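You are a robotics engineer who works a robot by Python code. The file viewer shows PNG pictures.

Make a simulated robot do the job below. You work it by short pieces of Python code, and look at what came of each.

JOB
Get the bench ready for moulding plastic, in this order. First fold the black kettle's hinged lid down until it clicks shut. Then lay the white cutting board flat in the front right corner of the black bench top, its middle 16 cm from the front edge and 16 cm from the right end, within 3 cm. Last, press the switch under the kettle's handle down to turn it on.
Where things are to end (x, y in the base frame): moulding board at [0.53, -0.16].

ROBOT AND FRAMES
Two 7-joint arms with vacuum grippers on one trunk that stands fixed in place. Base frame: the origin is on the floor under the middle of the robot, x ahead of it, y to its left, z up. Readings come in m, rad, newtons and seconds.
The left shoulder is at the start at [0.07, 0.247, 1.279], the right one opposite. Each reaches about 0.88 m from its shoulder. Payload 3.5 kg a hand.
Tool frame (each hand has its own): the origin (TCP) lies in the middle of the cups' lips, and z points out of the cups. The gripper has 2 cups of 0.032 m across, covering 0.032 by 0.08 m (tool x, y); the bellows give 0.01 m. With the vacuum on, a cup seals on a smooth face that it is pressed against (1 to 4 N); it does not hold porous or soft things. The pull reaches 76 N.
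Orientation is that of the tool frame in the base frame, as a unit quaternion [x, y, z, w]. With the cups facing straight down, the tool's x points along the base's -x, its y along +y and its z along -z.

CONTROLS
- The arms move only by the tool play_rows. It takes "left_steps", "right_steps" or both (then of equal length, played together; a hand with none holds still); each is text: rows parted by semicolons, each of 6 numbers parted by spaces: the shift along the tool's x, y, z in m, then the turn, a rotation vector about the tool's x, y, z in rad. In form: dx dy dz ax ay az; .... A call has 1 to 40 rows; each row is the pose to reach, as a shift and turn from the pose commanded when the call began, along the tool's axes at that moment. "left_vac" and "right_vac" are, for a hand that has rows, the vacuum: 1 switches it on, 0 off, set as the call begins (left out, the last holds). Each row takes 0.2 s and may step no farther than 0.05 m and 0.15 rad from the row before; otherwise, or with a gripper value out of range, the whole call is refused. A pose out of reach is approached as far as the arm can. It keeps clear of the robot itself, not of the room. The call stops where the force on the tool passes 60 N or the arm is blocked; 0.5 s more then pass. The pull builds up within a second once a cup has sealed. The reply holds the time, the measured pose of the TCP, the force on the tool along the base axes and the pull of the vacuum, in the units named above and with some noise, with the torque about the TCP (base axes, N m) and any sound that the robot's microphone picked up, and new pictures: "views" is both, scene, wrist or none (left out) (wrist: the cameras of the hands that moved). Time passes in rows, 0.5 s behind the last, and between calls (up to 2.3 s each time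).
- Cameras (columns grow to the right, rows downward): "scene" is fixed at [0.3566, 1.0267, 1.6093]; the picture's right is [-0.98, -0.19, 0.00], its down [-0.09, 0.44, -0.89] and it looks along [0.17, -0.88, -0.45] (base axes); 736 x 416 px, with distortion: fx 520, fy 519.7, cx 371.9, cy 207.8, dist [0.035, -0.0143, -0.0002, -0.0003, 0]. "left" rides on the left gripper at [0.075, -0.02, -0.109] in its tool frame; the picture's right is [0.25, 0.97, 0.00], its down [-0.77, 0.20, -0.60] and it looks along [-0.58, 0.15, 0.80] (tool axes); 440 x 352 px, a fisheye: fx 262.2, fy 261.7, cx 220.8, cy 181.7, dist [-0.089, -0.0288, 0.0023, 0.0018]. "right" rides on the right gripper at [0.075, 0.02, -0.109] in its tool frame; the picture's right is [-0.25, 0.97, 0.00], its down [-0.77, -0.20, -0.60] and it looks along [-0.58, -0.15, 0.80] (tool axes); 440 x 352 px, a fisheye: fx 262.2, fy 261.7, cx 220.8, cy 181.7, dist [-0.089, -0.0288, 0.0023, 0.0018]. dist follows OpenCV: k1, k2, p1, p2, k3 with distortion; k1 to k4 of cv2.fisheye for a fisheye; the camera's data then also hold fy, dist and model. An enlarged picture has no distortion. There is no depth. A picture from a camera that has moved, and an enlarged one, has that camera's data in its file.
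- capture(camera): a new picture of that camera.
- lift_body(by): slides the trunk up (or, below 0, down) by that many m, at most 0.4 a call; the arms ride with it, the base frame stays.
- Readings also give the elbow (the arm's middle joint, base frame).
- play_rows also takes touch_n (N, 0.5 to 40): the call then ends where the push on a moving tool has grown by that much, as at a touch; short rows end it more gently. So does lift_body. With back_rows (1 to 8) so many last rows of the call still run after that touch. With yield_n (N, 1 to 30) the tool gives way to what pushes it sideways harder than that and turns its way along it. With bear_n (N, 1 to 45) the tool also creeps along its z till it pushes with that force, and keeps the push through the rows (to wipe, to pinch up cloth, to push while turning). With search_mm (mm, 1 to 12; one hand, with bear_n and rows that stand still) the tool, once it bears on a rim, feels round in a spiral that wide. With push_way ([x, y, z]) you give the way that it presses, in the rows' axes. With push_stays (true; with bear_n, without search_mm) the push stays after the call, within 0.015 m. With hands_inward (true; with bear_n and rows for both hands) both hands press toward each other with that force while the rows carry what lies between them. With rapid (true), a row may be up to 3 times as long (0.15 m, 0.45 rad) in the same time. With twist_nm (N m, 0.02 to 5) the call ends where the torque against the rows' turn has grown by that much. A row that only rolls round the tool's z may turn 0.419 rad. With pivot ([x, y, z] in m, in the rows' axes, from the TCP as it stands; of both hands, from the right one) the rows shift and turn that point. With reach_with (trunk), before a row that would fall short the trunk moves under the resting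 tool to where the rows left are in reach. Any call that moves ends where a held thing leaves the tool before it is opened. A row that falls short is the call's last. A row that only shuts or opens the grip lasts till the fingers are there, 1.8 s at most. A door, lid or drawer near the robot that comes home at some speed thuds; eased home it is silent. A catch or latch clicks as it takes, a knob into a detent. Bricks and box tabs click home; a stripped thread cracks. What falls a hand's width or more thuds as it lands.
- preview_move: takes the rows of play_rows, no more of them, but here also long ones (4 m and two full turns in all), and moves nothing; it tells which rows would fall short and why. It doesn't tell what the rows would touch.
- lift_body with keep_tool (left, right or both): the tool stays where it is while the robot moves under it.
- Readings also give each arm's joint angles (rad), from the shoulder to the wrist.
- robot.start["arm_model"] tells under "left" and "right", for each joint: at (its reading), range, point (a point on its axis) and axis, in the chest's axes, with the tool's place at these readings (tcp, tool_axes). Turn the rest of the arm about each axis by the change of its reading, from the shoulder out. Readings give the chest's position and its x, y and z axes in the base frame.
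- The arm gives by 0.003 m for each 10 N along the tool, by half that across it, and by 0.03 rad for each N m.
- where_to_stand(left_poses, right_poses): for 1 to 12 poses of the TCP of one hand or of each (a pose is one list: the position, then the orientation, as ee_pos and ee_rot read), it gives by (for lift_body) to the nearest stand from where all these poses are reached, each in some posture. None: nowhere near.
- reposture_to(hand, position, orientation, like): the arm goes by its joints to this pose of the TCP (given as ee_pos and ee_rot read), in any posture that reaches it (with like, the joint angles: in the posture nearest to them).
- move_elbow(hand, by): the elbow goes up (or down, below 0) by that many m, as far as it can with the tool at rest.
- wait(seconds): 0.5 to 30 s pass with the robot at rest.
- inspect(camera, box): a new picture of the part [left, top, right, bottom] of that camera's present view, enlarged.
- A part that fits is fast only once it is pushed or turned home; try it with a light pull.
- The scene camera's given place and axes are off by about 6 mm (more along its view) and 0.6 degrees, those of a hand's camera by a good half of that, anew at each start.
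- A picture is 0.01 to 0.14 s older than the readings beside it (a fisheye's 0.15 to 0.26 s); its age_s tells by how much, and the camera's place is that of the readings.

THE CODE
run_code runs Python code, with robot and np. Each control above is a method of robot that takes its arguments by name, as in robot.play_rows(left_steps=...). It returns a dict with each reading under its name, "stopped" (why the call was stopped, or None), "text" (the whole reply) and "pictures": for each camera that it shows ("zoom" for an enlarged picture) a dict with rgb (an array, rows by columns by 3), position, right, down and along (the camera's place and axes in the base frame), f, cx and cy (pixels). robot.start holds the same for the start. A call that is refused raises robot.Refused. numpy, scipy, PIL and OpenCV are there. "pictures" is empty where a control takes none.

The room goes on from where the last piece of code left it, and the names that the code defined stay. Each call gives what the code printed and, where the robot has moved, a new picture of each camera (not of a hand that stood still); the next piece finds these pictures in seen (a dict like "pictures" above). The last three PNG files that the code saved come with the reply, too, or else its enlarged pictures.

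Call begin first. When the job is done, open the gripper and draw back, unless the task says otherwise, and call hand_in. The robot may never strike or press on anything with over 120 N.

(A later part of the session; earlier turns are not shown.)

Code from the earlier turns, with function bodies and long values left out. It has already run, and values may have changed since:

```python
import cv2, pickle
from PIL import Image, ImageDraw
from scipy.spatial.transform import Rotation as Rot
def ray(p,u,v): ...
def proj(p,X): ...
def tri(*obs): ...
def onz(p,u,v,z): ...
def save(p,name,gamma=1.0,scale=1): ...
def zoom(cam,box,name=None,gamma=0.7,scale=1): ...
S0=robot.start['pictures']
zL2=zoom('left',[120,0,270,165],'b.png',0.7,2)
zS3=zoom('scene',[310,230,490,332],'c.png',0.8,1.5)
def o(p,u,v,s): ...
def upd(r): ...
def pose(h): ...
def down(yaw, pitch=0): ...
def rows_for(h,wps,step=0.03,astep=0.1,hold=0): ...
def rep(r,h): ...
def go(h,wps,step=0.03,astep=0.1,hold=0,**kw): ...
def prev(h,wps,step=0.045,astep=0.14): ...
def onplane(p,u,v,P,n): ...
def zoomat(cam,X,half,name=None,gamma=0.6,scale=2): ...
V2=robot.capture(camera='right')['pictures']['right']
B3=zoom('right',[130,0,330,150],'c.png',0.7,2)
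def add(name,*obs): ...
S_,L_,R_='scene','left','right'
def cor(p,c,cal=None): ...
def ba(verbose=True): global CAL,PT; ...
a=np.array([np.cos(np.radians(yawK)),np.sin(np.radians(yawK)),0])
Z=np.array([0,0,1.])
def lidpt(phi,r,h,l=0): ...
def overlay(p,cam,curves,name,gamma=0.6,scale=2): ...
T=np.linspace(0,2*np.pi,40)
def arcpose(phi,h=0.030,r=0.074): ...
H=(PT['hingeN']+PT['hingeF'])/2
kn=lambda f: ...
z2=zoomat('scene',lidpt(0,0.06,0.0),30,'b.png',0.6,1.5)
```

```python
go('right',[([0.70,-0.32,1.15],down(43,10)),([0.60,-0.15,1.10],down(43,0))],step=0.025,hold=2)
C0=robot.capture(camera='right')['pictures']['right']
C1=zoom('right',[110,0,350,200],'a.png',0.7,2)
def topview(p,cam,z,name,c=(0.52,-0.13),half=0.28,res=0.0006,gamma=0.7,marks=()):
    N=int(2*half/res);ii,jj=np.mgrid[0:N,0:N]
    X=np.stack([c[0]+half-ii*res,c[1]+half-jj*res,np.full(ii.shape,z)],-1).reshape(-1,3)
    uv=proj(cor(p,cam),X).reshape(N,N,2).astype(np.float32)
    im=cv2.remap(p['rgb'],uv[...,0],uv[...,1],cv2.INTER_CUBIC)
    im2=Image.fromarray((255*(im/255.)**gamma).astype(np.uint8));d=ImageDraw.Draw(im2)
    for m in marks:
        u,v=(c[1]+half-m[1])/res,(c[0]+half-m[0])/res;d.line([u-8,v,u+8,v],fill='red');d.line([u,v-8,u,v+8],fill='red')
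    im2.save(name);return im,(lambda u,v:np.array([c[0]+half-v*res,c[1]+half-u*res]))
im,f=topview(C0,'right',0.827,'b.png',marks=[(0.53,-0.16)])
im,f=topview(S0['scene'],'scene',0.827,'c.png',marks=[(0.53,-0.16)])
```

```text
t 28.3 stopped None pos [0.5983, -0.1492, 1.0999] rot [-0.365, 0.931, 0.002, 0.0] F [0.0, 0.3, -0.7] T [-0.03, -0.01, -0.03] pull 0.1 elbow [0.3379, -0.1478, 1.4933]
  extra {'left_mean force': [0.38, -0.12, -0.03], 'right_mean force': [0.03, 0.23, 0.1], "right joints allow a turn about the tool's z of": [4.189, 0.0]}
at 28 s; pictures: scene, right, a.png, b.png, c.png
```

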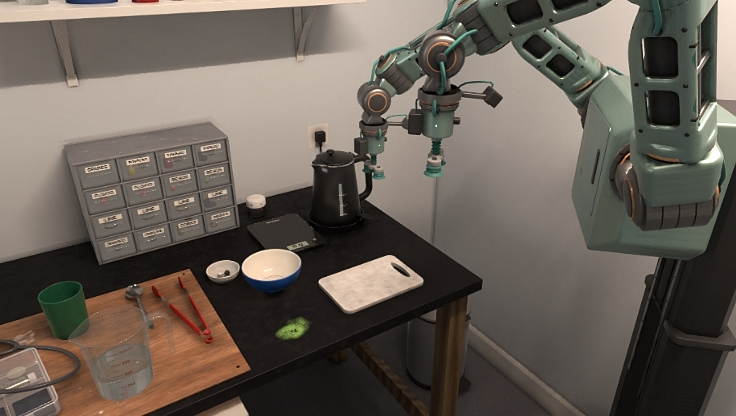

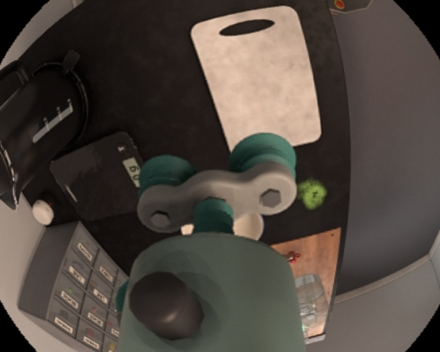

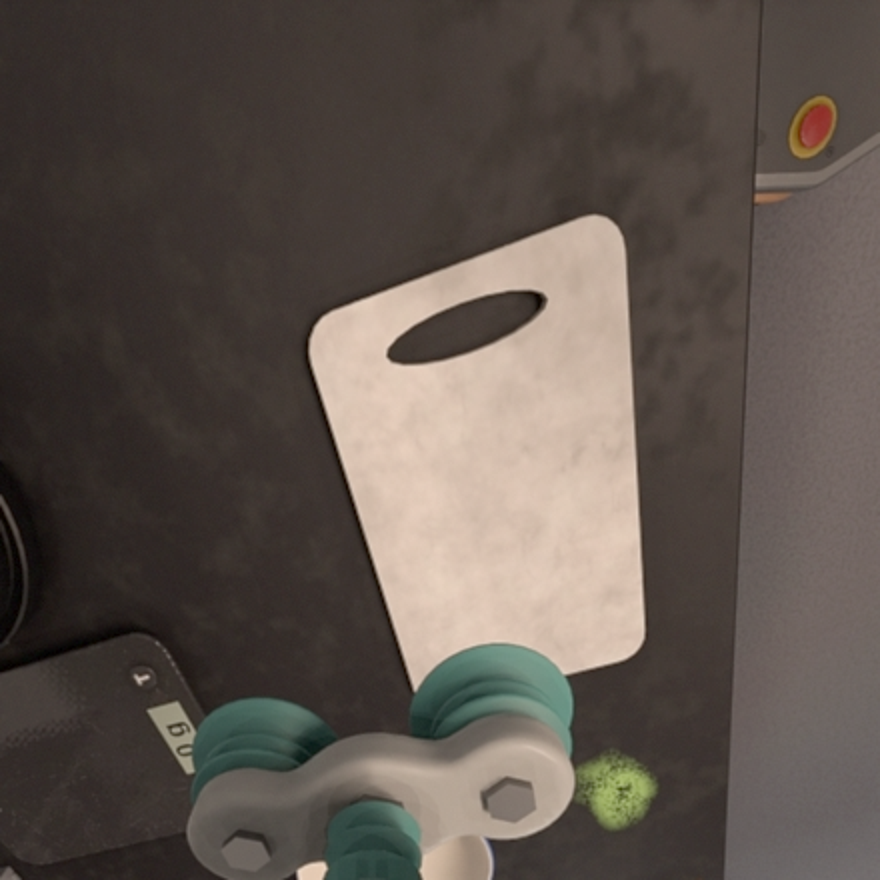

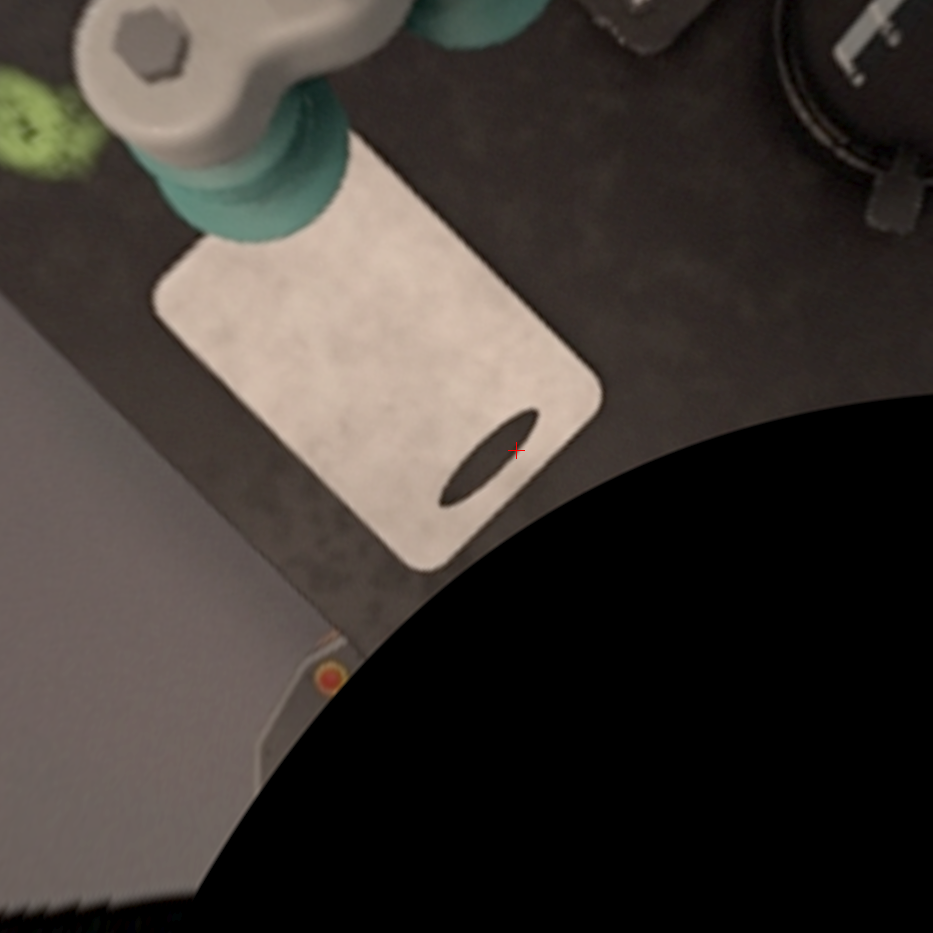

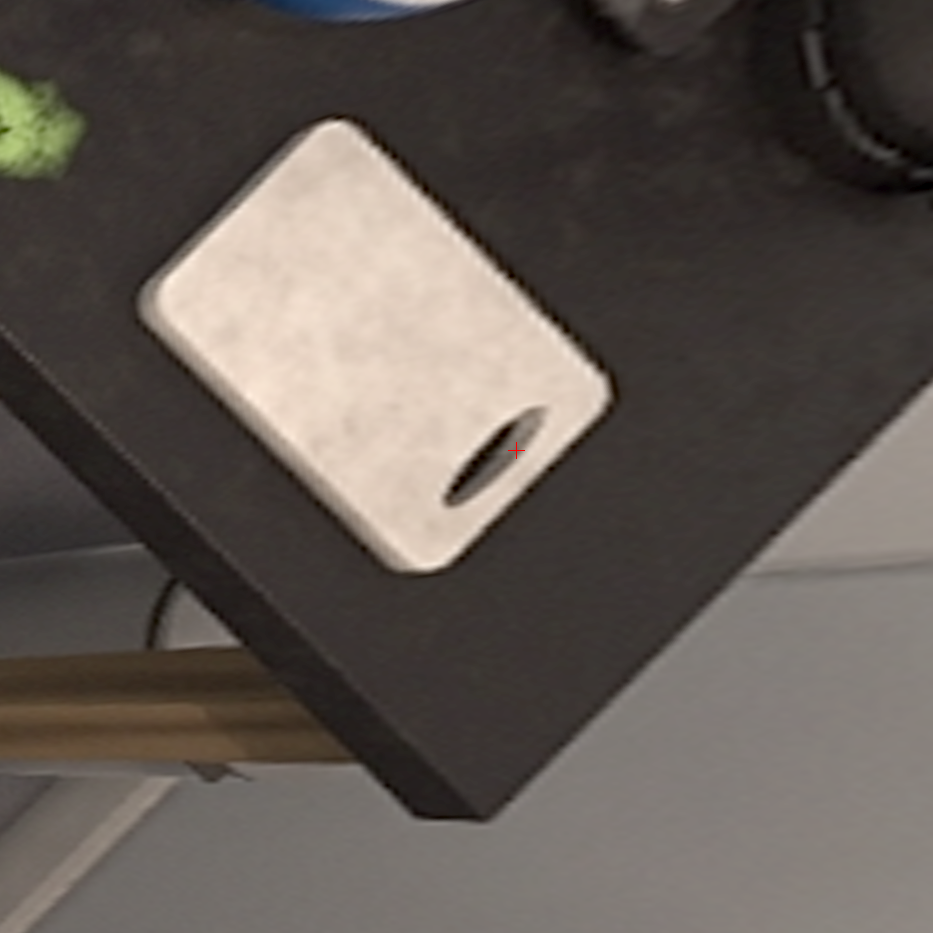

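```python
def oz(p,cam,u,v,s,z): q=o(cor(p,cam),u,v,s);return onz(*q,z)
for zt in (0.812,0.815,0.818):
    print(zt,'corner',oz(zS3,'scene',1056,303,1.5,zt),'front',oz(zS3,'scene',300,620,1.5,zt),oz(C1,'right',763,0,2,zt),oz(C1,'right',724,879,2,zt),oz(zL2,'left',425,0,2,zt),oz(zL2,'left',850,879,2,zt))
    print('   right',oz(zS3,'scene',614,0,1.5,zt),oz(B3,'right',400,0,2,zt),oz(B3,'right',0,485,2,zt),oz(zL2,'left',378,0,2,zt),oz(zL2,'left',0,338,2,zt))
def boardfit(p,cam,z,name,seed):
    im,f=topview(p,cam,z,name,marks=[(0.53,-0.16)])
    g=im.astype(float);m=((g.min(2)>115)&(g[...,0]>=g[...,1])).astype(np.uint8)
    nlab,lab=cv2.connectedComponents(m);u,v=int((0.15-seed[1])/0.0006),int((0.80-seed[0])/0.0006)
    pts=np.argwhere(lab==lab[v,u])[:,::-1].astype(np.float32);(cu,cv_),(w,h),ang=cv2.minAreaRect(pts)
    print(cam,'centre',f(cu,cv_),'size',w*.0006,h*.0006,'ang',ang);return f(cu,cv_)
boardfit(V2,'right',0.827,'a.png',(0.59,-0.07));boardfit(S0['scene'],'scene',0.827,'b.png',(0.59,-0.07))
import os;os.remove('b.png')
```

```text
0.812 corner [ 0.3051 -0.1647  0.812 ] front [0.5818 0.1069 0.812 ] [ 0.3718 -0.0919  0.812 ] [0.768  0.3066 0.812 ] [ 0.3141 -0.1542  0.812 ] [0.6949 0.2206 0.812 ]
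   right [ 0.5329 -0.395   0.812 ] [ 0.4263 -0.2801  0.812 ] [ 0.622  -0.4775  0.812 ] [ 0.3192 -0.1742  0.812 ] [ 0.4936 -0.3508  0.812 ]
0.815 corner [ 0.3053 -0.1603  0.815 ] front [0.581  0.1103 0.815 ] [ 0.373  -0.0926  0.815 ] [0.7662 0.3029 0.815 ] [ 0.3144 -0.1537  0.815 ] [0.6932 0.2191 0.815 ]
   right [ 0.5322 -0.3897  0.815 ] [ 0.4269 -0.2801  0.815 ] [ 0.6214 -0.4762  0.815 ] [ 0.3196 -0.1736  0.815 ] [ 0.493  -0.3493  0.815 ]
0.818 corner [ 0.3055 -0.1558  0.818 ] front [0.5801 0.1138 0.818 ] [ 0.3743 -0.0932  0.818 ] [0.7644 0.2991 0.818 ] [ 0.3148 -0.1532  0.818 ] [0.6916 0.2176 0.818 ]
   right [ 0.5315 -0.3843  0.818 ] [ 0.4275 -0.28    0.818 ] [ 0.6208 -0.4749  0.818 ] [ 0.3199 -0.1731  0.818 ] [ 0.4924 -0.3478  0.818 ]
right centre [ 0.5923 -0.0799] size 0.2392685852050781 0.15888218994140624 ang 44.79895782470703
scene centre [ 0.5919 -0.0776] size 0.24098199462890624 0.16503870849609373 ang 45.0
at 28 s; pictures: a.png
```

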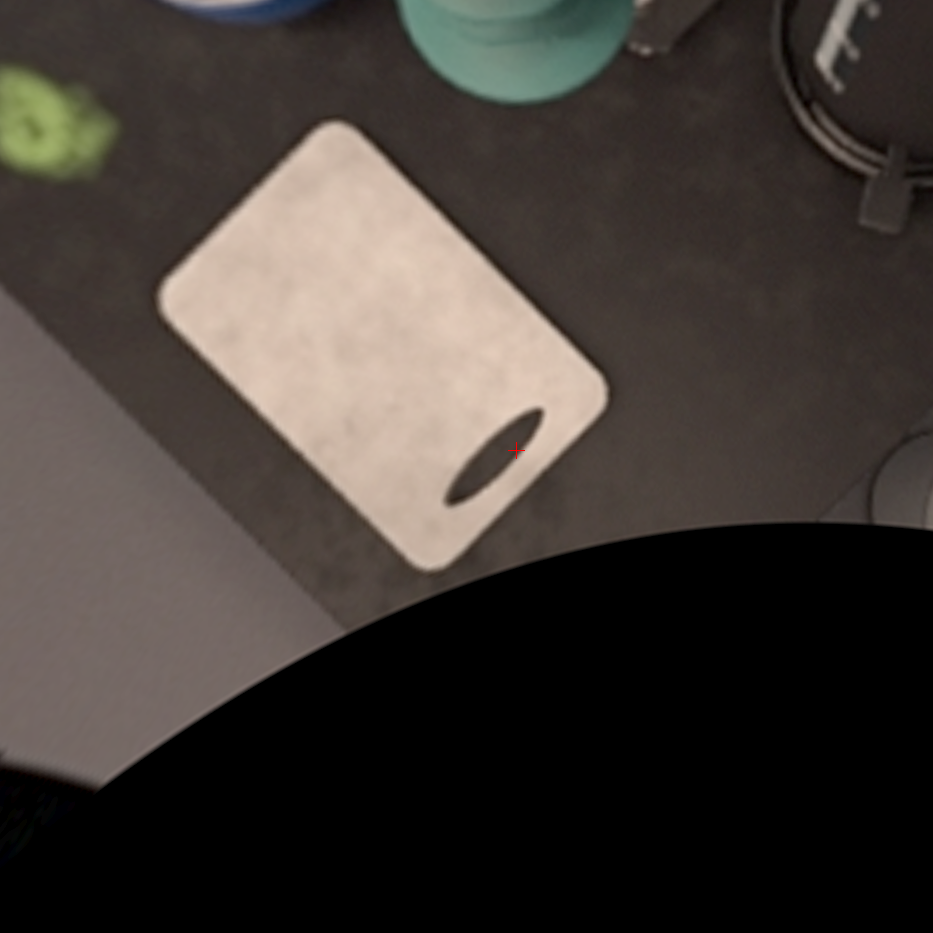

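```python
BC=np.array([0.593,-0.078])
r=prev('right',[([*BC,0.95],down(-45)),([*BC,0.815],None),([0.531,-0.16,0.85],None)])
if 'every row' in r['text']:
    go('right',[([*BC,0.97],down(-45)),([*BC,0.86],None)],step=0.025,hold=2)
    go('right',[([*BC,0.838],down(-45))],step=0.005,touch_n=3)
    go('right',[([*BC,0.812],down(-45))],step=0.002,touch_n=4)
    z1=zoomat('scene',[*BC,0.85],50,'a.png',0.8,1.5)
```

```text
every row is in reach
t 33.3 stopped None pos [0.5938, -0.0767, 0.86] rot [0.381, 0.924, 0.0, 0.0] F [-0.1, 0.0, 1.4] T [-0.03, -0.01, 0.04] pull 0.1 elbow [0.4162, -0.1629, 1.3201]
  extra {'left_mean force': [0.04, 0.54, 0.18], 'right_mean force': [0.53, -0.09, -0.19], "right joints allow a turn about the tool's z of": [2.967, -4.189]}
t 34.8 stopped None pos [0.5901, -0.079, 0.8387] rot [0.381, 0.924, -0.001, 0.0] F [-0.4, 0.5, 0.2] T [-0.01, 0.0, 0.03] pull 0.1 elbow [0.4175, -0.1607, 1.3019]
  extra {"right joints allow a turn about the tool's z of": [3.142, -4.189]}
t 37.6 stopped stopped in row 12 (right hand): the force on the tool changed by as much as was asked; the commanded pose now lies on the row's line, as far along as the tool got pos [0.5938, -0.0784, 0.8232] rot [0.384, 0.923, 0.001, 0.0] F [-0.2, -0.7, 4.3] T [0.04, 0.02, 0.0] pull 0.0 elbow [0.4179, -0.1574, 1.2842]
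  extra {"right joints allow a turn about the tool's z of": [3.142, -4.189], 'stopped in row 12 (right hand)': "the force on the tool changed by as much as was asked; the commanded pose now lies on the row's line, as far along as the tool got"}
at 38 s; pictures: scene, right, a.png
```

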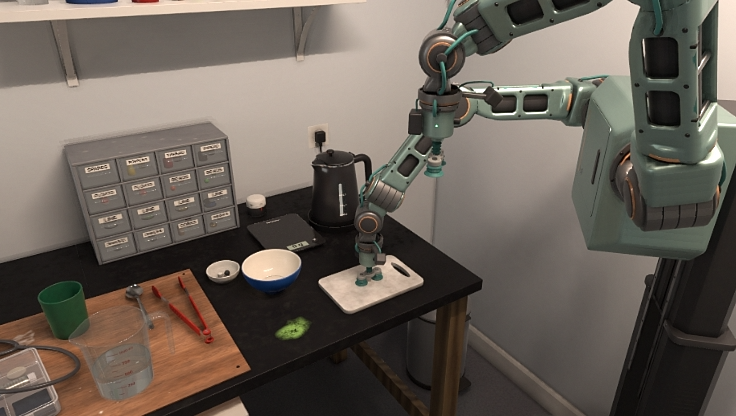

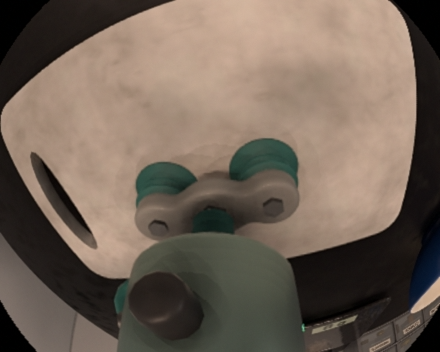

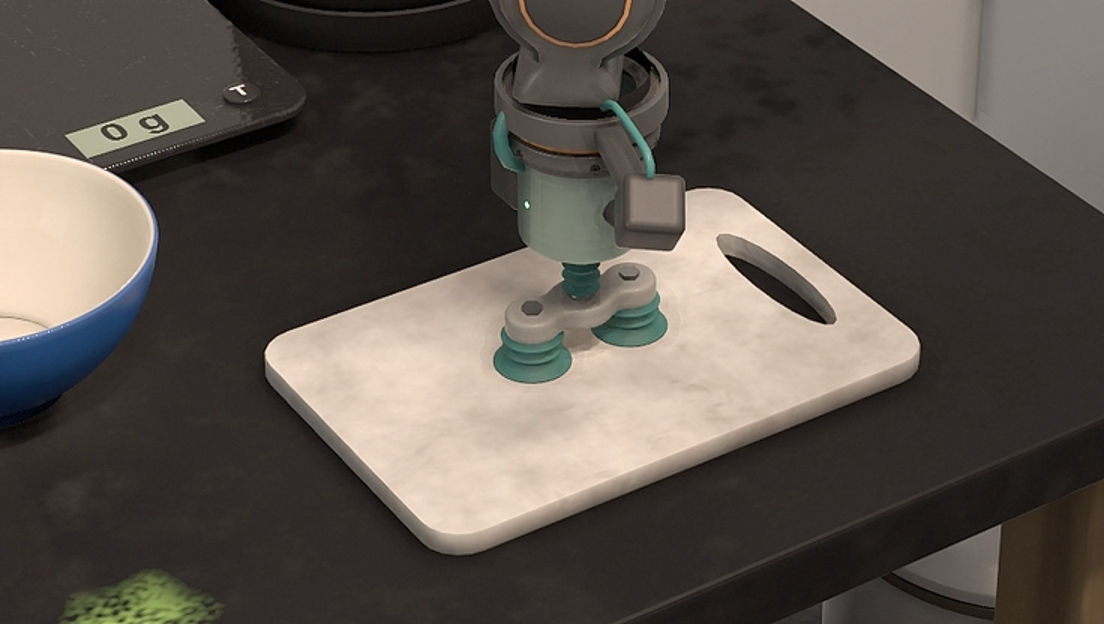

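```python
r=upd(robot.play_rows(right_steps='; '.join(['0 0 0.001 0 0 0']*6),right_vac=1));rep(r,'right')
if r['right_pull']>30:
    r=upd(robot.play_rows(right_steps='; '.join('0 0 %.4f 0 0 0'%(-z) for z in [0.003,0.006,0.01,0.015,0.021,0.028,0.035,0.035,0.035,0.035])));rep(r,'right')
z1=zoomat('scene',[*BC,0.85],50,'a.png',0.8,1.5)
```

```text
t 39.5 stopped None pos [0.5938, -0.0783, 0.8227] rot [0.384, 0.923, 0.001, 0.0] F [0.1, -0.5, 4.2] T [0.02, 0.02, 0.0] pull 75.4 elbow [0.4157, -0.1604, 1.2831]
  extra {'left_mean force': [-0.16, 0.06, 0.0], 'right_mean force': [-0.32, -0.53, 3.59], "right joints allow a turn about the tool's z of": [3.142, -4.189]}
t 41.6 stopped None pos [0.5954, -0.0786, 0.8549] rot [0.384, 0.923, 0.001, 0.0] F [0.2, 0.1, -3.6] T [0.0, 0.04, 0.0] pull 75.8 elbow [0.4167, -0.1626, 1.3149]
  extra {'left_mean force': [-0.02, 0.04, 0.48], 'right_mean force': [-0.25, -0.19, -3.78], "right joints allow a turn about the tool's z of": [2.967, -4.189]}
at 42 s; pictures: scene, right, a.png
```

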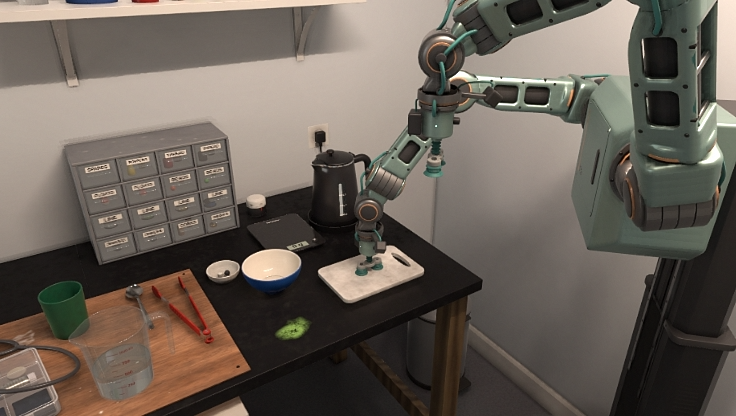

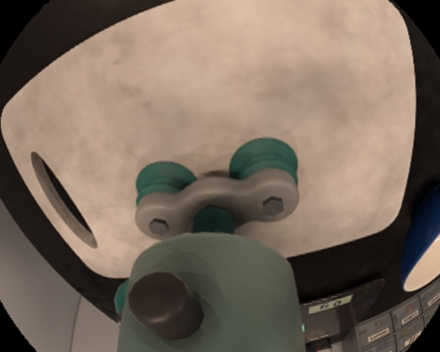

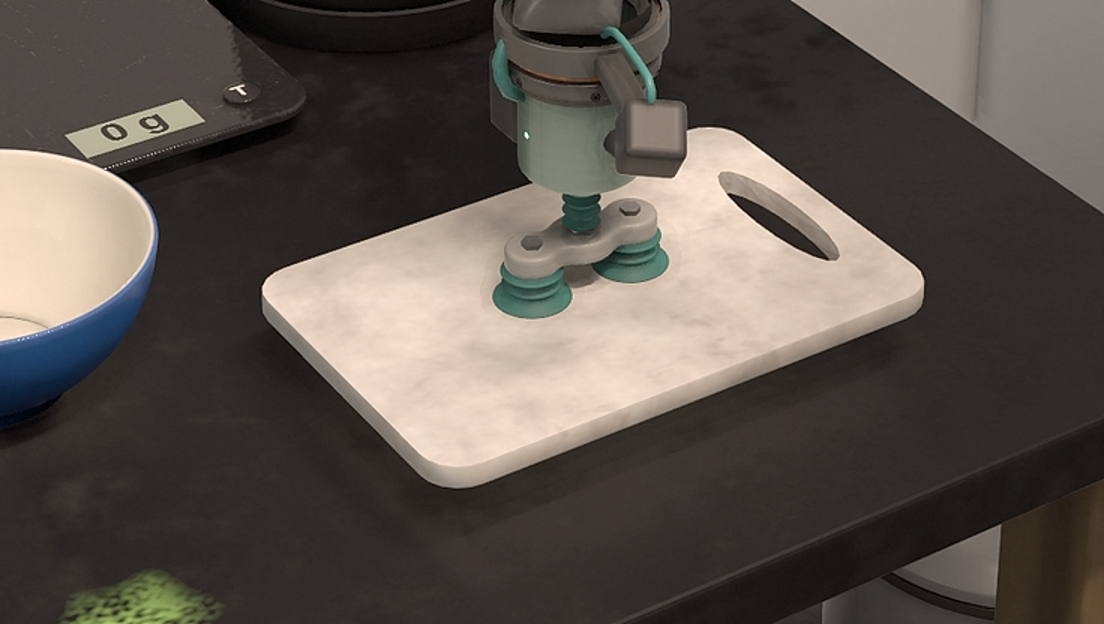

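```python
TG=np.array([0.532,-0.160])
go('right',[([*TG,0.855],down(-45))],step=0.012,hold=2)
go('right',[([*TG,0.832],down(-45))],step=0.004,touch_n=4,hold=1)
go('right',[([*TG,0.816],down(-45))],step=0.001,touch_n=4.5)
r=upd(robot.wait(seconds=0.7));rep(r,'right')
z1=zoomat('scene',[*TG,0.85],50,'a.png',0.8,1.5)
```

```text
t 44.0 stopped None pos [0.5308, -0.1587, 0.855] rot [0.384, 0.923, 0.001, 0.0] F [0.6, -0.6, -3.9] T [0.01, 0.05, 0.0] pull 75.4 elbow [0.4191, -0.2133, 1.3547]
  extra {'left_mean force': [0.42, -0.09, -0.39], 'right_mean force': [-0.45, -0.18, -3.36], "right joints allow a turn about the tool's z of": [2.618, -4.189]}
t 45.6 stopped None pos [0.5325, -0.1608, 0.8319] rot [0.383, 0.924, 0.001, -0.001] F [0.6, -0.5, -3.4] T [-0.02, 0.03, 0.02] pull 75.6 elbow [0.4227, -0.2139, 1.3342]
  extra {"right joints allow a turn about the tool's z of": [2.793, -4.189]}
t 48.0 stopped stopped in row 10 (right hand): the force on the tool changed by as much as was asked; the commanded pose now lies on the row's line, as far along as the tool got pos [0.5328, -0.1611, 0.8266] rot [0.383, 0.924, 0.001, -0.001] F [0.5, 0.3, -2.9] T [0.01, 0.02, -0.01] pull 75.4 elbow [0.4253, -0.2131, 1.3288]
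  extra {"right joints allow a turn about the tool's z of": [2.793, -4.189], 'stopped in row 10 (right hand)': "the force on the tool changed by as much as was asked; the commanded pose now lies on the row's line, as far along as the tool got"}
t 48.7 stopped None pos [0.5328, -0.1611, 0.8268] rot [0.383, 0.924, 0.001, -0.001] F [-0.3, -0.9, -1.3] T [0.0, 0.0, -0.01] pull 75.1 elbow [0.4239, -0.2106, 1.3319]
  extra {'left_mean force': [0.07, 0.08, -0.08], 'right_mean force': [0.38, 0.05, -1.71]}
at 49 s; pictures: scene, right, a.png
```

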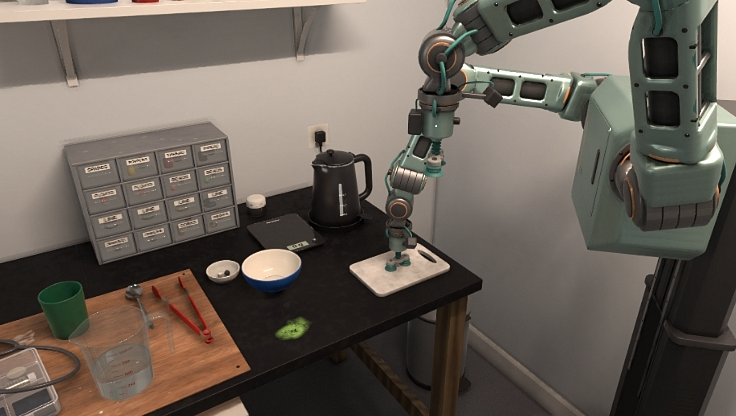

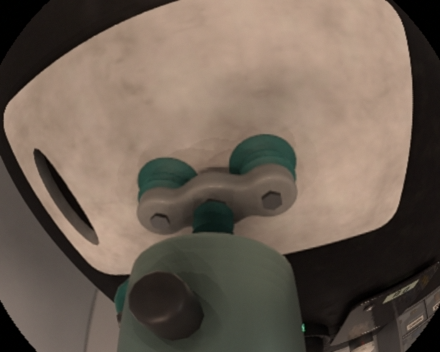

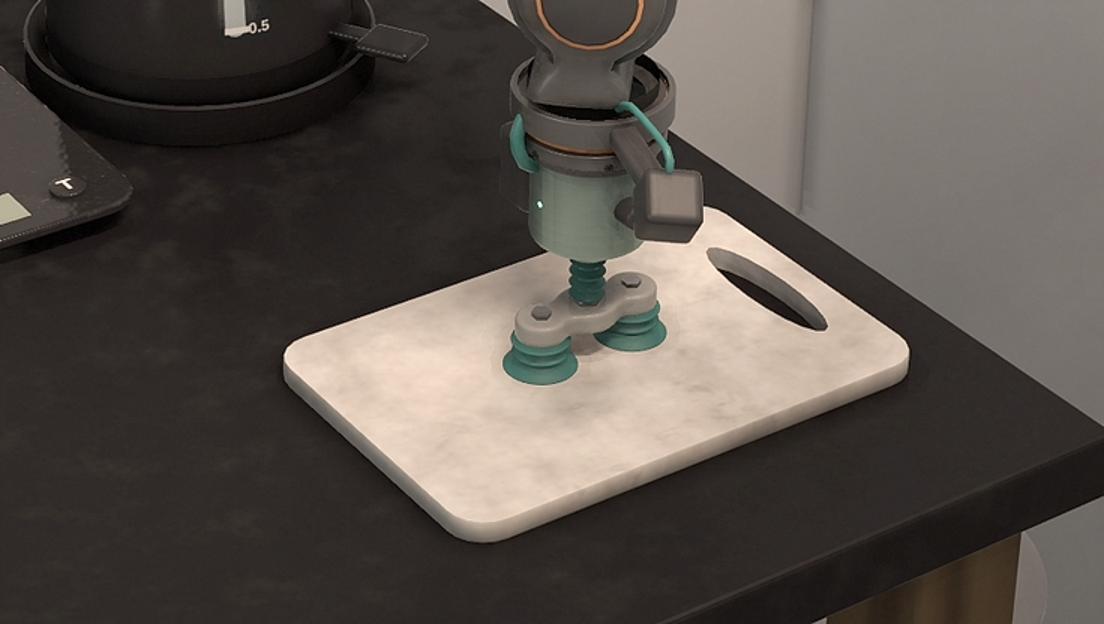

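```python
r=upd(robot.play_rows(right_steps='0 0 0.001 0 0 0; 0 0 0.002 0 0 0; 0 0 0.002 0 0 0; 0 0 0.002 0 0 0'));rep(r,'right')
r=upd(robot.play_rows(right_steps='; '.join(['0 0 0 0 0 0']*6),right_vac=0));rep(r,'right')
if r['right_pull']<2:
    p_,R__=pose('right')
    go('right',[(p_+[0,0,0.02],None)],step=0.004,hold=1)
    go('right',[([0.54,-0.17,0.95],None),([0.60,-0.25,1.12],down(10))],step=0.025,hold=3)
    D0=robot.capture(camera='right')['pictures']['right']
    c=boardfit(D0,'right',0.827,'a.png',(0.53,-0.16))
    sc=robot.capture(camera='scene')['pictures']['scene']
    c=boardfit(sc,'scene',0.827,'b.png',(0.53,-0.16))
    D1=zoomat('right',PT['sw']+[0.03,0,0.03],55,'c.png')
```

```text
t 49.7 stopped None pos [0.5328, -0.1611, 0.8268] rot [0.383, 0.924, 0.001, -0.001] F [-0.5, -0.9, 2.5] T [0.03, 0.02, 0.07] pull 75.8 elbow [0.4233, -0.2103, 1.3279]
  extra {'left_mean force': [0.03, 0.13, 0.36], 'right_mean force': [0.02, -0.41, 2.2], "right joints allow a turn about the tool's z of": [2.793, -4.189]}
t 51.3 stopped None pos [0.5331, -0.1609, 0.8264] rot [0.381, 0.925, -0.002, 0.003] F [0.0, -0.3, 1.5] T [0.0, -0.05, 0.01] pull 0.1 elbow [0.4234, -0.2087, 1.3271]
  extra {'left_mean force': [0.12, -0.15, 0.06], 'right_mean force': [0.23, -0.57, 2.35], "right joints allow a turn about the tool's z of": [2.793, -4.189]}
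t 52.6 stopped None pos [0.5322, -0.16, 0.8445] rot [0.381, 0.925, -0.002, 0.003] F [1.0, -0.4, -1.3] T [-0.01, 0.01, 0.01] pull 0.1 elbow [0.4214, -0.2132, 1.3449]
  extra {"right joints allow a turn about the tool's z of": [2.618, -4.189]}
t 56.3 stopped None pos [0.6015, -0.2519, 1.1186] rot [-0.086, 0.996, 0.004, -0.003] F [-0.4, 0.2, 0.0] T [0.0, -0.01, 0.0] pull 0.1 elbow [0.3361, -0.2401, 1.5168]
  extra {'left_mean force': [-0.11, 0.1, -0.17], 'right_mean force': [-0.03, 0.12, 0.04], "right joints allow a turn about the tool's z of": [3.84, -3.142]}
right centre [ 0.5306 -0.1606] size 0.2393546447753906 0.15921989135742187 ang 44.72845458984375
scene centre [ 0.5299 -0.1609] size 0.24201377563476562 0.16390140380859375 ang 44.70002746582031
at 56 s; pictures: scene, right, a.png, b.png, c.png
```

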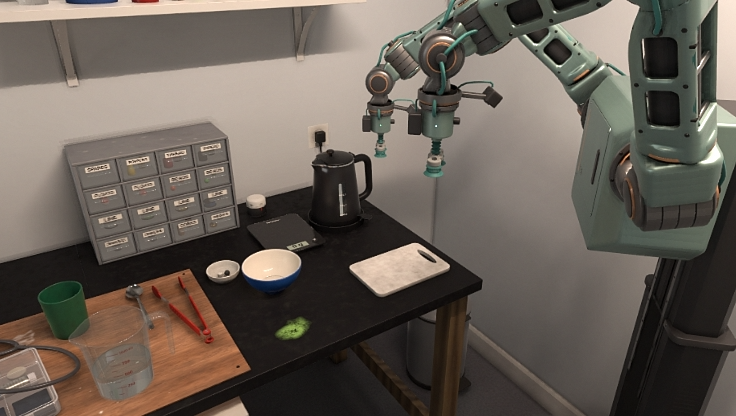

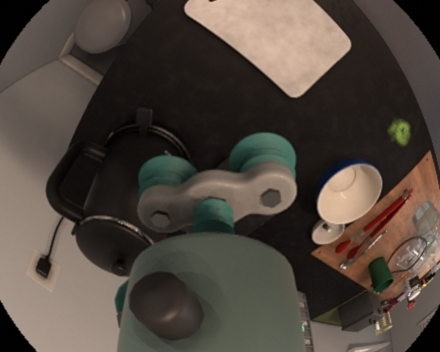

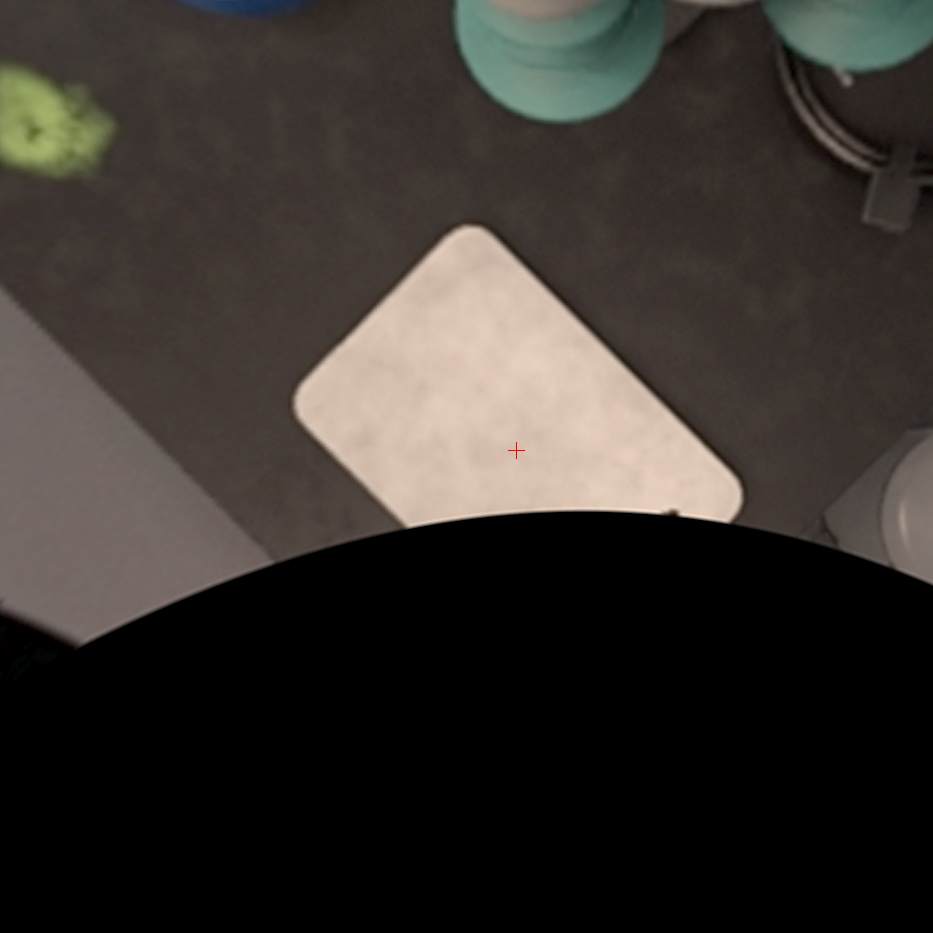

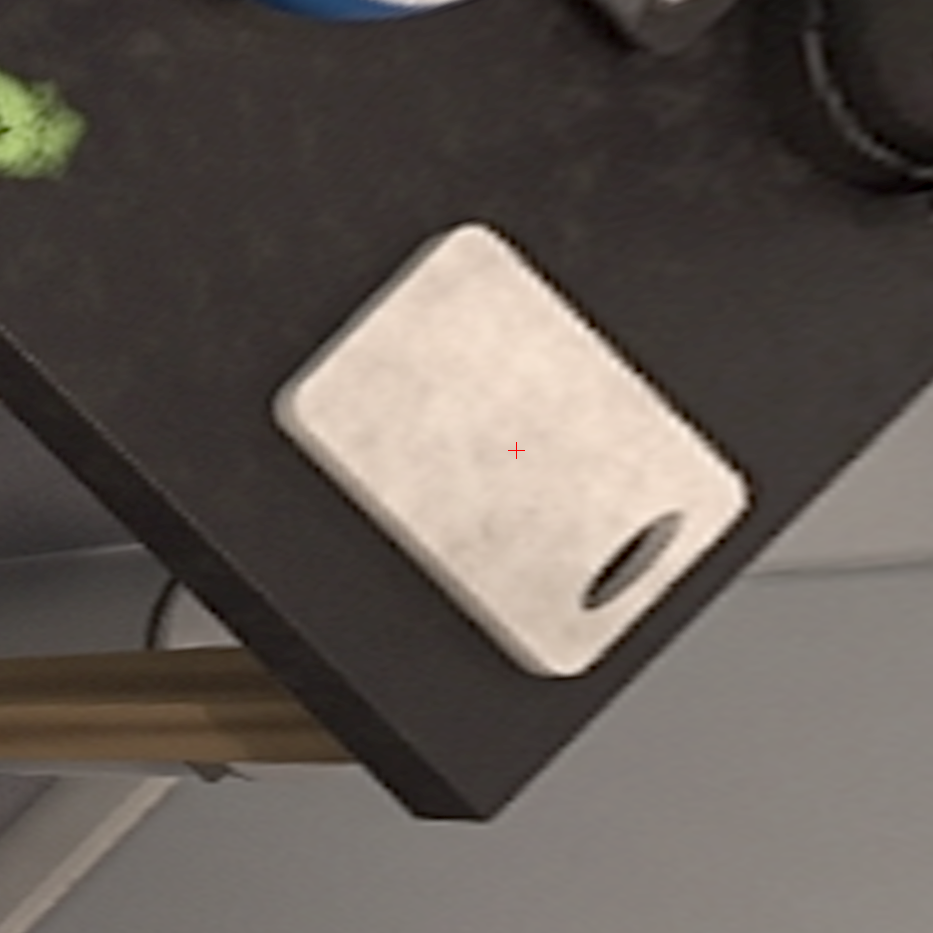

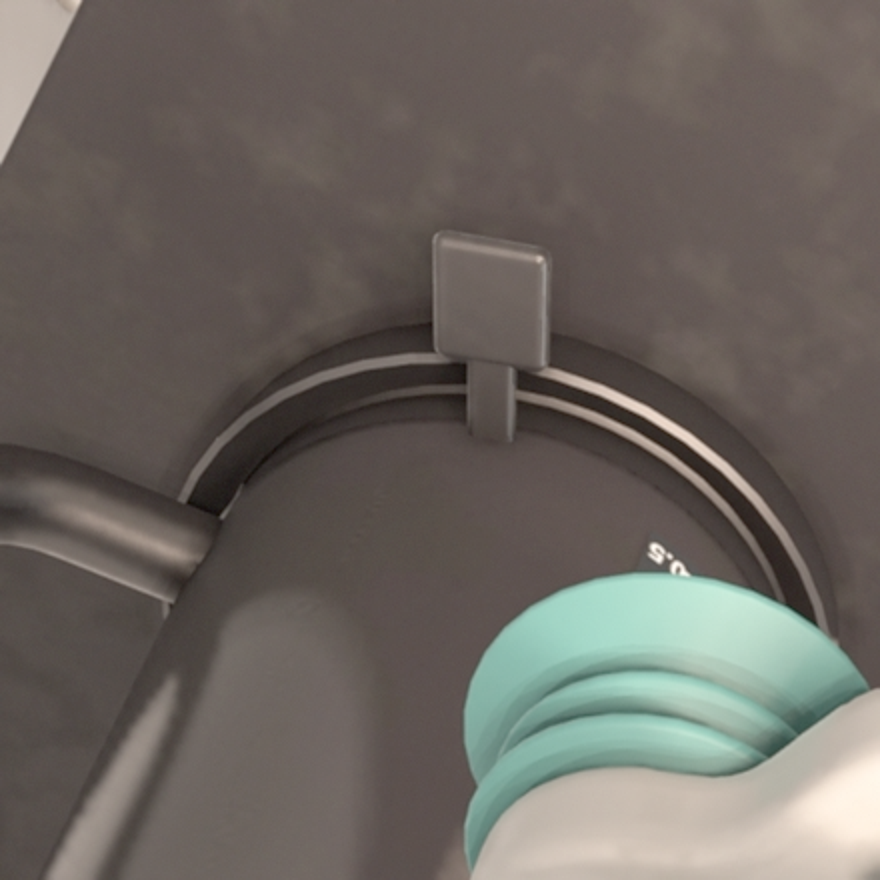

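```python
add('sw',(R_,D1,492,300,2));ba(False);print(PT['sw'])
AX=H+0.062*a
er=PT['sw']-AX;er[2]=0;print(np.linalg.norm(er));er/=np.linalg.norm(er);et=np.cross(Z,er)
yawS=np.degrees(np.arctan2(er[1],er[0]))-270;print(yawS)
RS=Rot.from_rotvec(et*np.radians(6))*down(yawS)
print('tool axes',RS.as_matrix().T, er)
def swpose(dz,dr=0.003): return (PT['sw']+er*dr+[0,0,dz]-RS.apply([0,0.024,0]),RS)
w=[([0.57,-0.30,1.05],down(-60)),swpose(0.12,0.04),swpose(0.06,0.02)]
r=prev('right',w+[swpose(0.02),swpose(-0.025)])
if 'every row' in r['text']:
    go('right',w,step=0.025,hold=2)
    z1=zoomat('scene',PT['sw']+[0,0,0.11],75,'a.png',0.7,1.5)
```

```text
[ 0.6674 -0.3726  0.8579]
0.11256645339913278
-105.18616436611686
tool axes [[ 0.262   0.9651  0.    ]
 [ 0.9598 -0.2605  0.1045]
 [ 0.1009 -0.0274 -0.9945]] [-0.9651  0.262   0.    ]
every row is in reach
t 61.7 stopped None pos [0.6254, -0.3627, 0.9153] rot [0.792, 0.608, 0.031, 0.042] F [0.7, -0.1, 0.2] T [0.0, -0.03, 0.04] pull 0.0 elbow [0.4001, -0.3571, 1.367]
  extra {'left_mean force': [0.07, -0.2, -0.24], 'right_mean force': [0.05, -0.34, 0.03], "right joints allow a turn about the tool's z of": [2.094, -5.585]}
at 62 s; pictures: scene, right, a.png
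```

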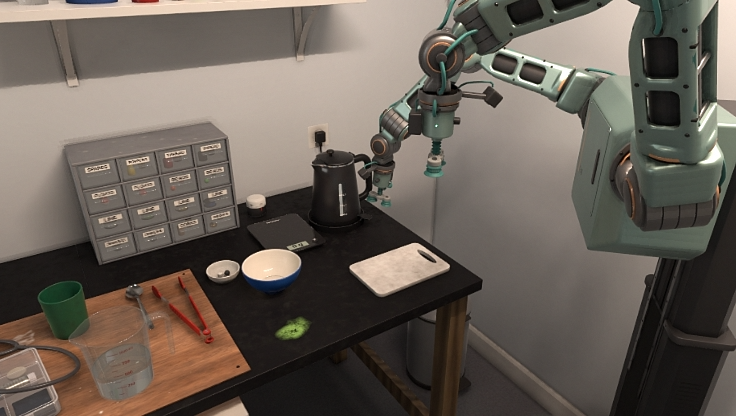

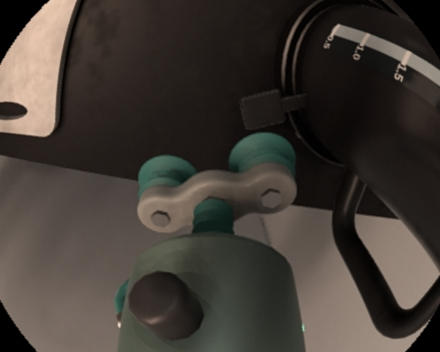

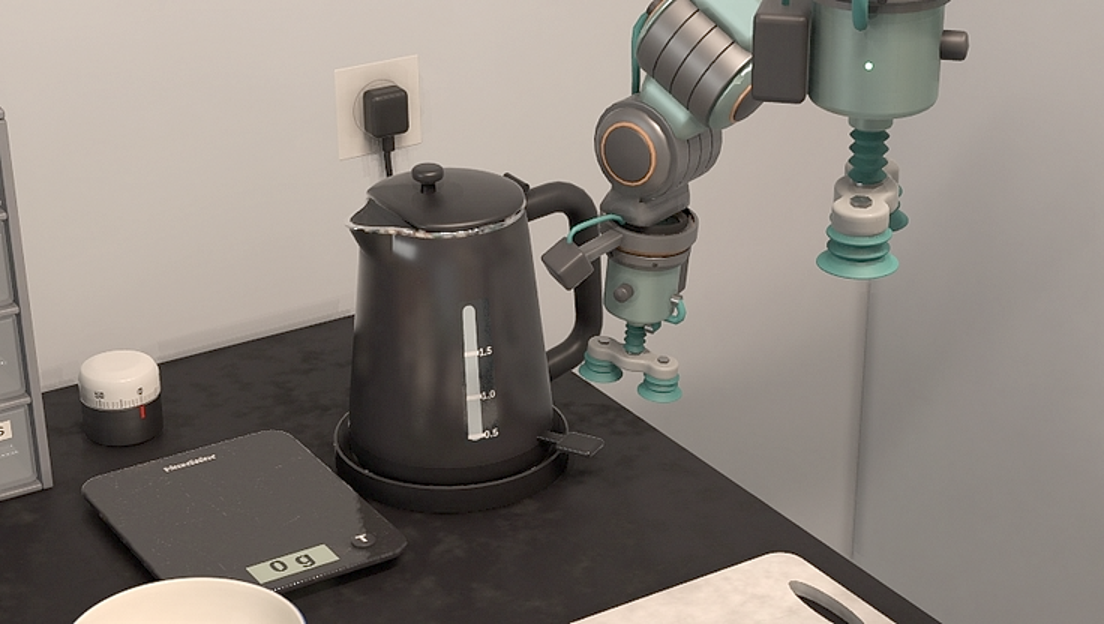

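```python
E0=zoomat('right',PT['sw'],70,'c.png')
overlay(E0,'right',[([PT[k] for k in('sw','sw_o1','sw_o2','sw_i1','sw_i2')],'red')],'c.png')
go('right',[swpose(0.04),swpose(0.016)],step=0.006,hold=2,touch_n=3)
p_,R__=pose('right');cup=p_+R__.apply([0,0.024,0]);print('cup rel',[(cup-PT['sw'])@v for v in(er,et,Z)])
E1=zoomat('scene',PT['sw']+[0.03,0,0.02],34,'a.png',0.6,1.5)
```

```text
t 64.2 stopped None pos [0.6416, -0.3659, 0.8714] rot [0.794, 0.605, 0.032, 0.041] F [-0.5, -0.8, 0.5] T [-0.01, -0.01, -0.01] pull 0.0 elbow [0.4093, -0.3493, 1.3176]
  extra {'left_mean force': [-0.16, 0.36, 0.12], 'right_mean force': [-0.09, 0.11, 0.18], "right joints allow a turn about the tool's z of": [2.443, -5.76]}
cup rel [np.float64(0.0027739303562311253), np.float64(0.00041180987523546447), np.float64(0.016038181155504816)]
at 64 s; pictures: scene, right, c.png, a.png
```

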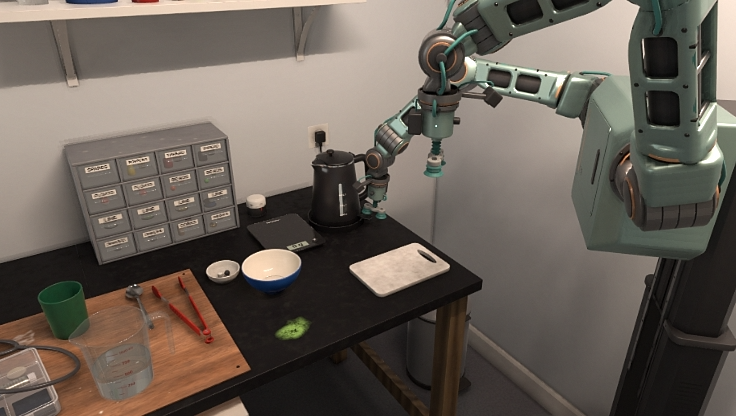

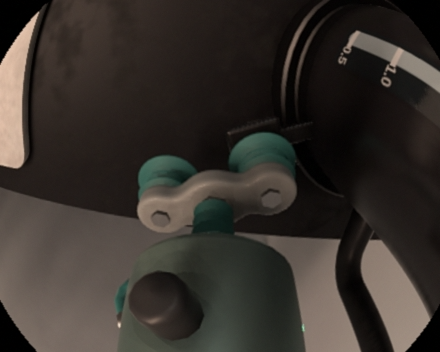

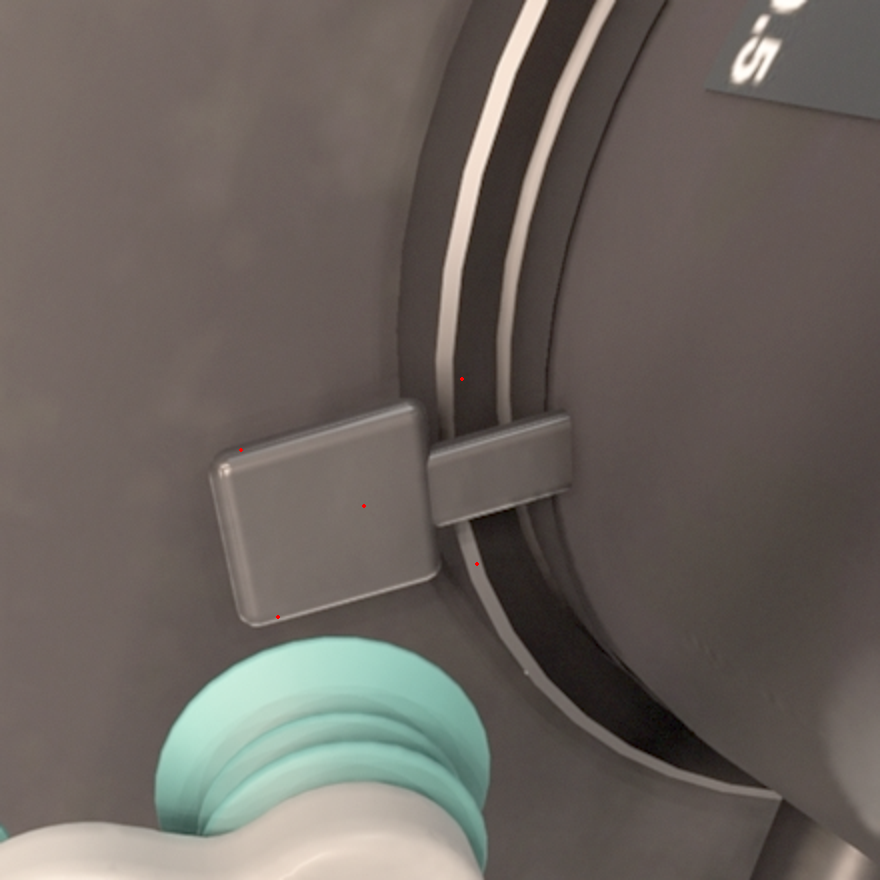

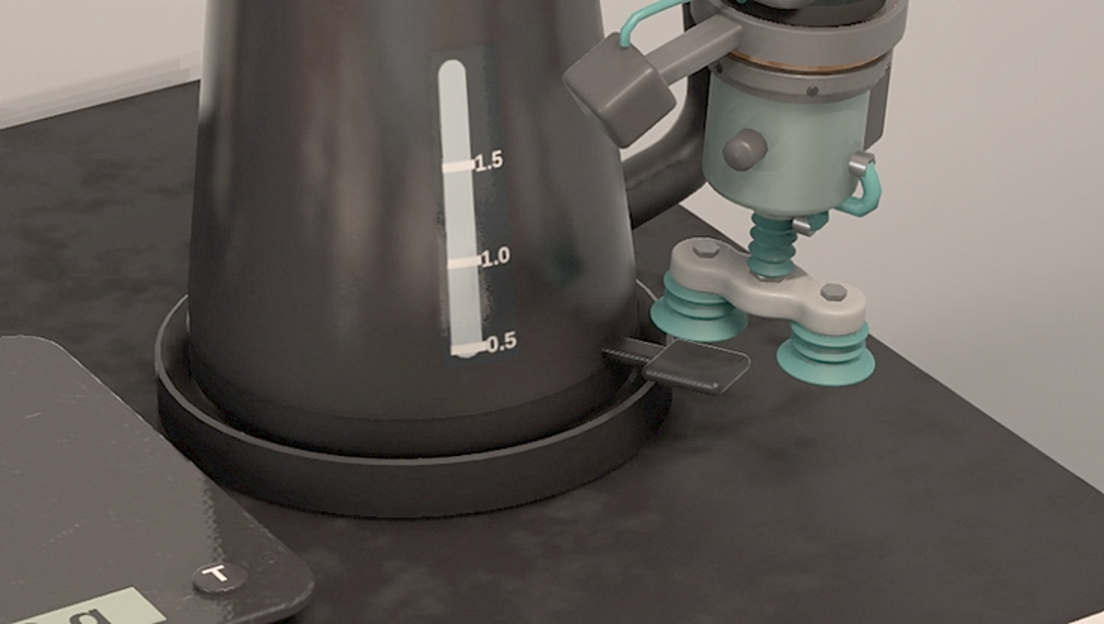

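```python
go('right',[swpose(0.008,0.006)],step=0.003,hold=1,touch_n=3)
for dz in (0.0,-0.006,-0.011,-0.015,-0.019,-0.023):
    r=go('right',[swpose(dz,0.006)],step=0.0015,hold=3,touch_n=5)
    if r.get('heard') or r['stopped'] or r['right_force'][2]>7: break
E2=zoomat('scene',PT['sw']+[0.03,0,0.02],34,'a.png',0.6,1.5)
```

```text
t 65.2 stopped None pos [0.6384, -0.3639, 0.865] rot [0.794, 0.605, 0.032, 0.041] F [-0.1, 0.2, 0.0] T [-0.01, 0.03, 0.03] pull 0.1 elbow [0.4128, -0.349, 1.3118]
  extra {"right joints allow a turn about the tool's z of": [2.443, -5.934]}
t 67.4 stopped None pos [0.6386, -0.3671, 0.8544] rot [0.792, 0.608, 0.031, 0.044] F [-0.5, 0.8, 0.4] T [-0.01, 0.0, 0.05] pull 0.0 elbow [0.413, -0.3473, 1.3031]
  extra {'left_mean force': [0.17, 0.16, 0.17], 'right_mean force': [-0.17, -0.11, 0.4], "right joints allow a turn about the tool's z of": [2.443, -5.934]}
t 69.0 stopped None pos [0.6387, -0.3628, 0.8493] rot [0.792, 0.608, 0.032, 0.04] F [0.4, 0.5, -1.0] T [0.03, 0.05, -0.01] pull 0.1 elbow [0.4141, -0.349, 1.2979]
  extra {'left_mean force': [-0.28, -0.07, -0.07], 'right_mean force': [0.14, -0.34, 0.26], "right joints allow a turn about the tool's z of": [2.443, -6.109], 'heard': 'click'}
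at 69 s; pictures: scene, right, a.png
```

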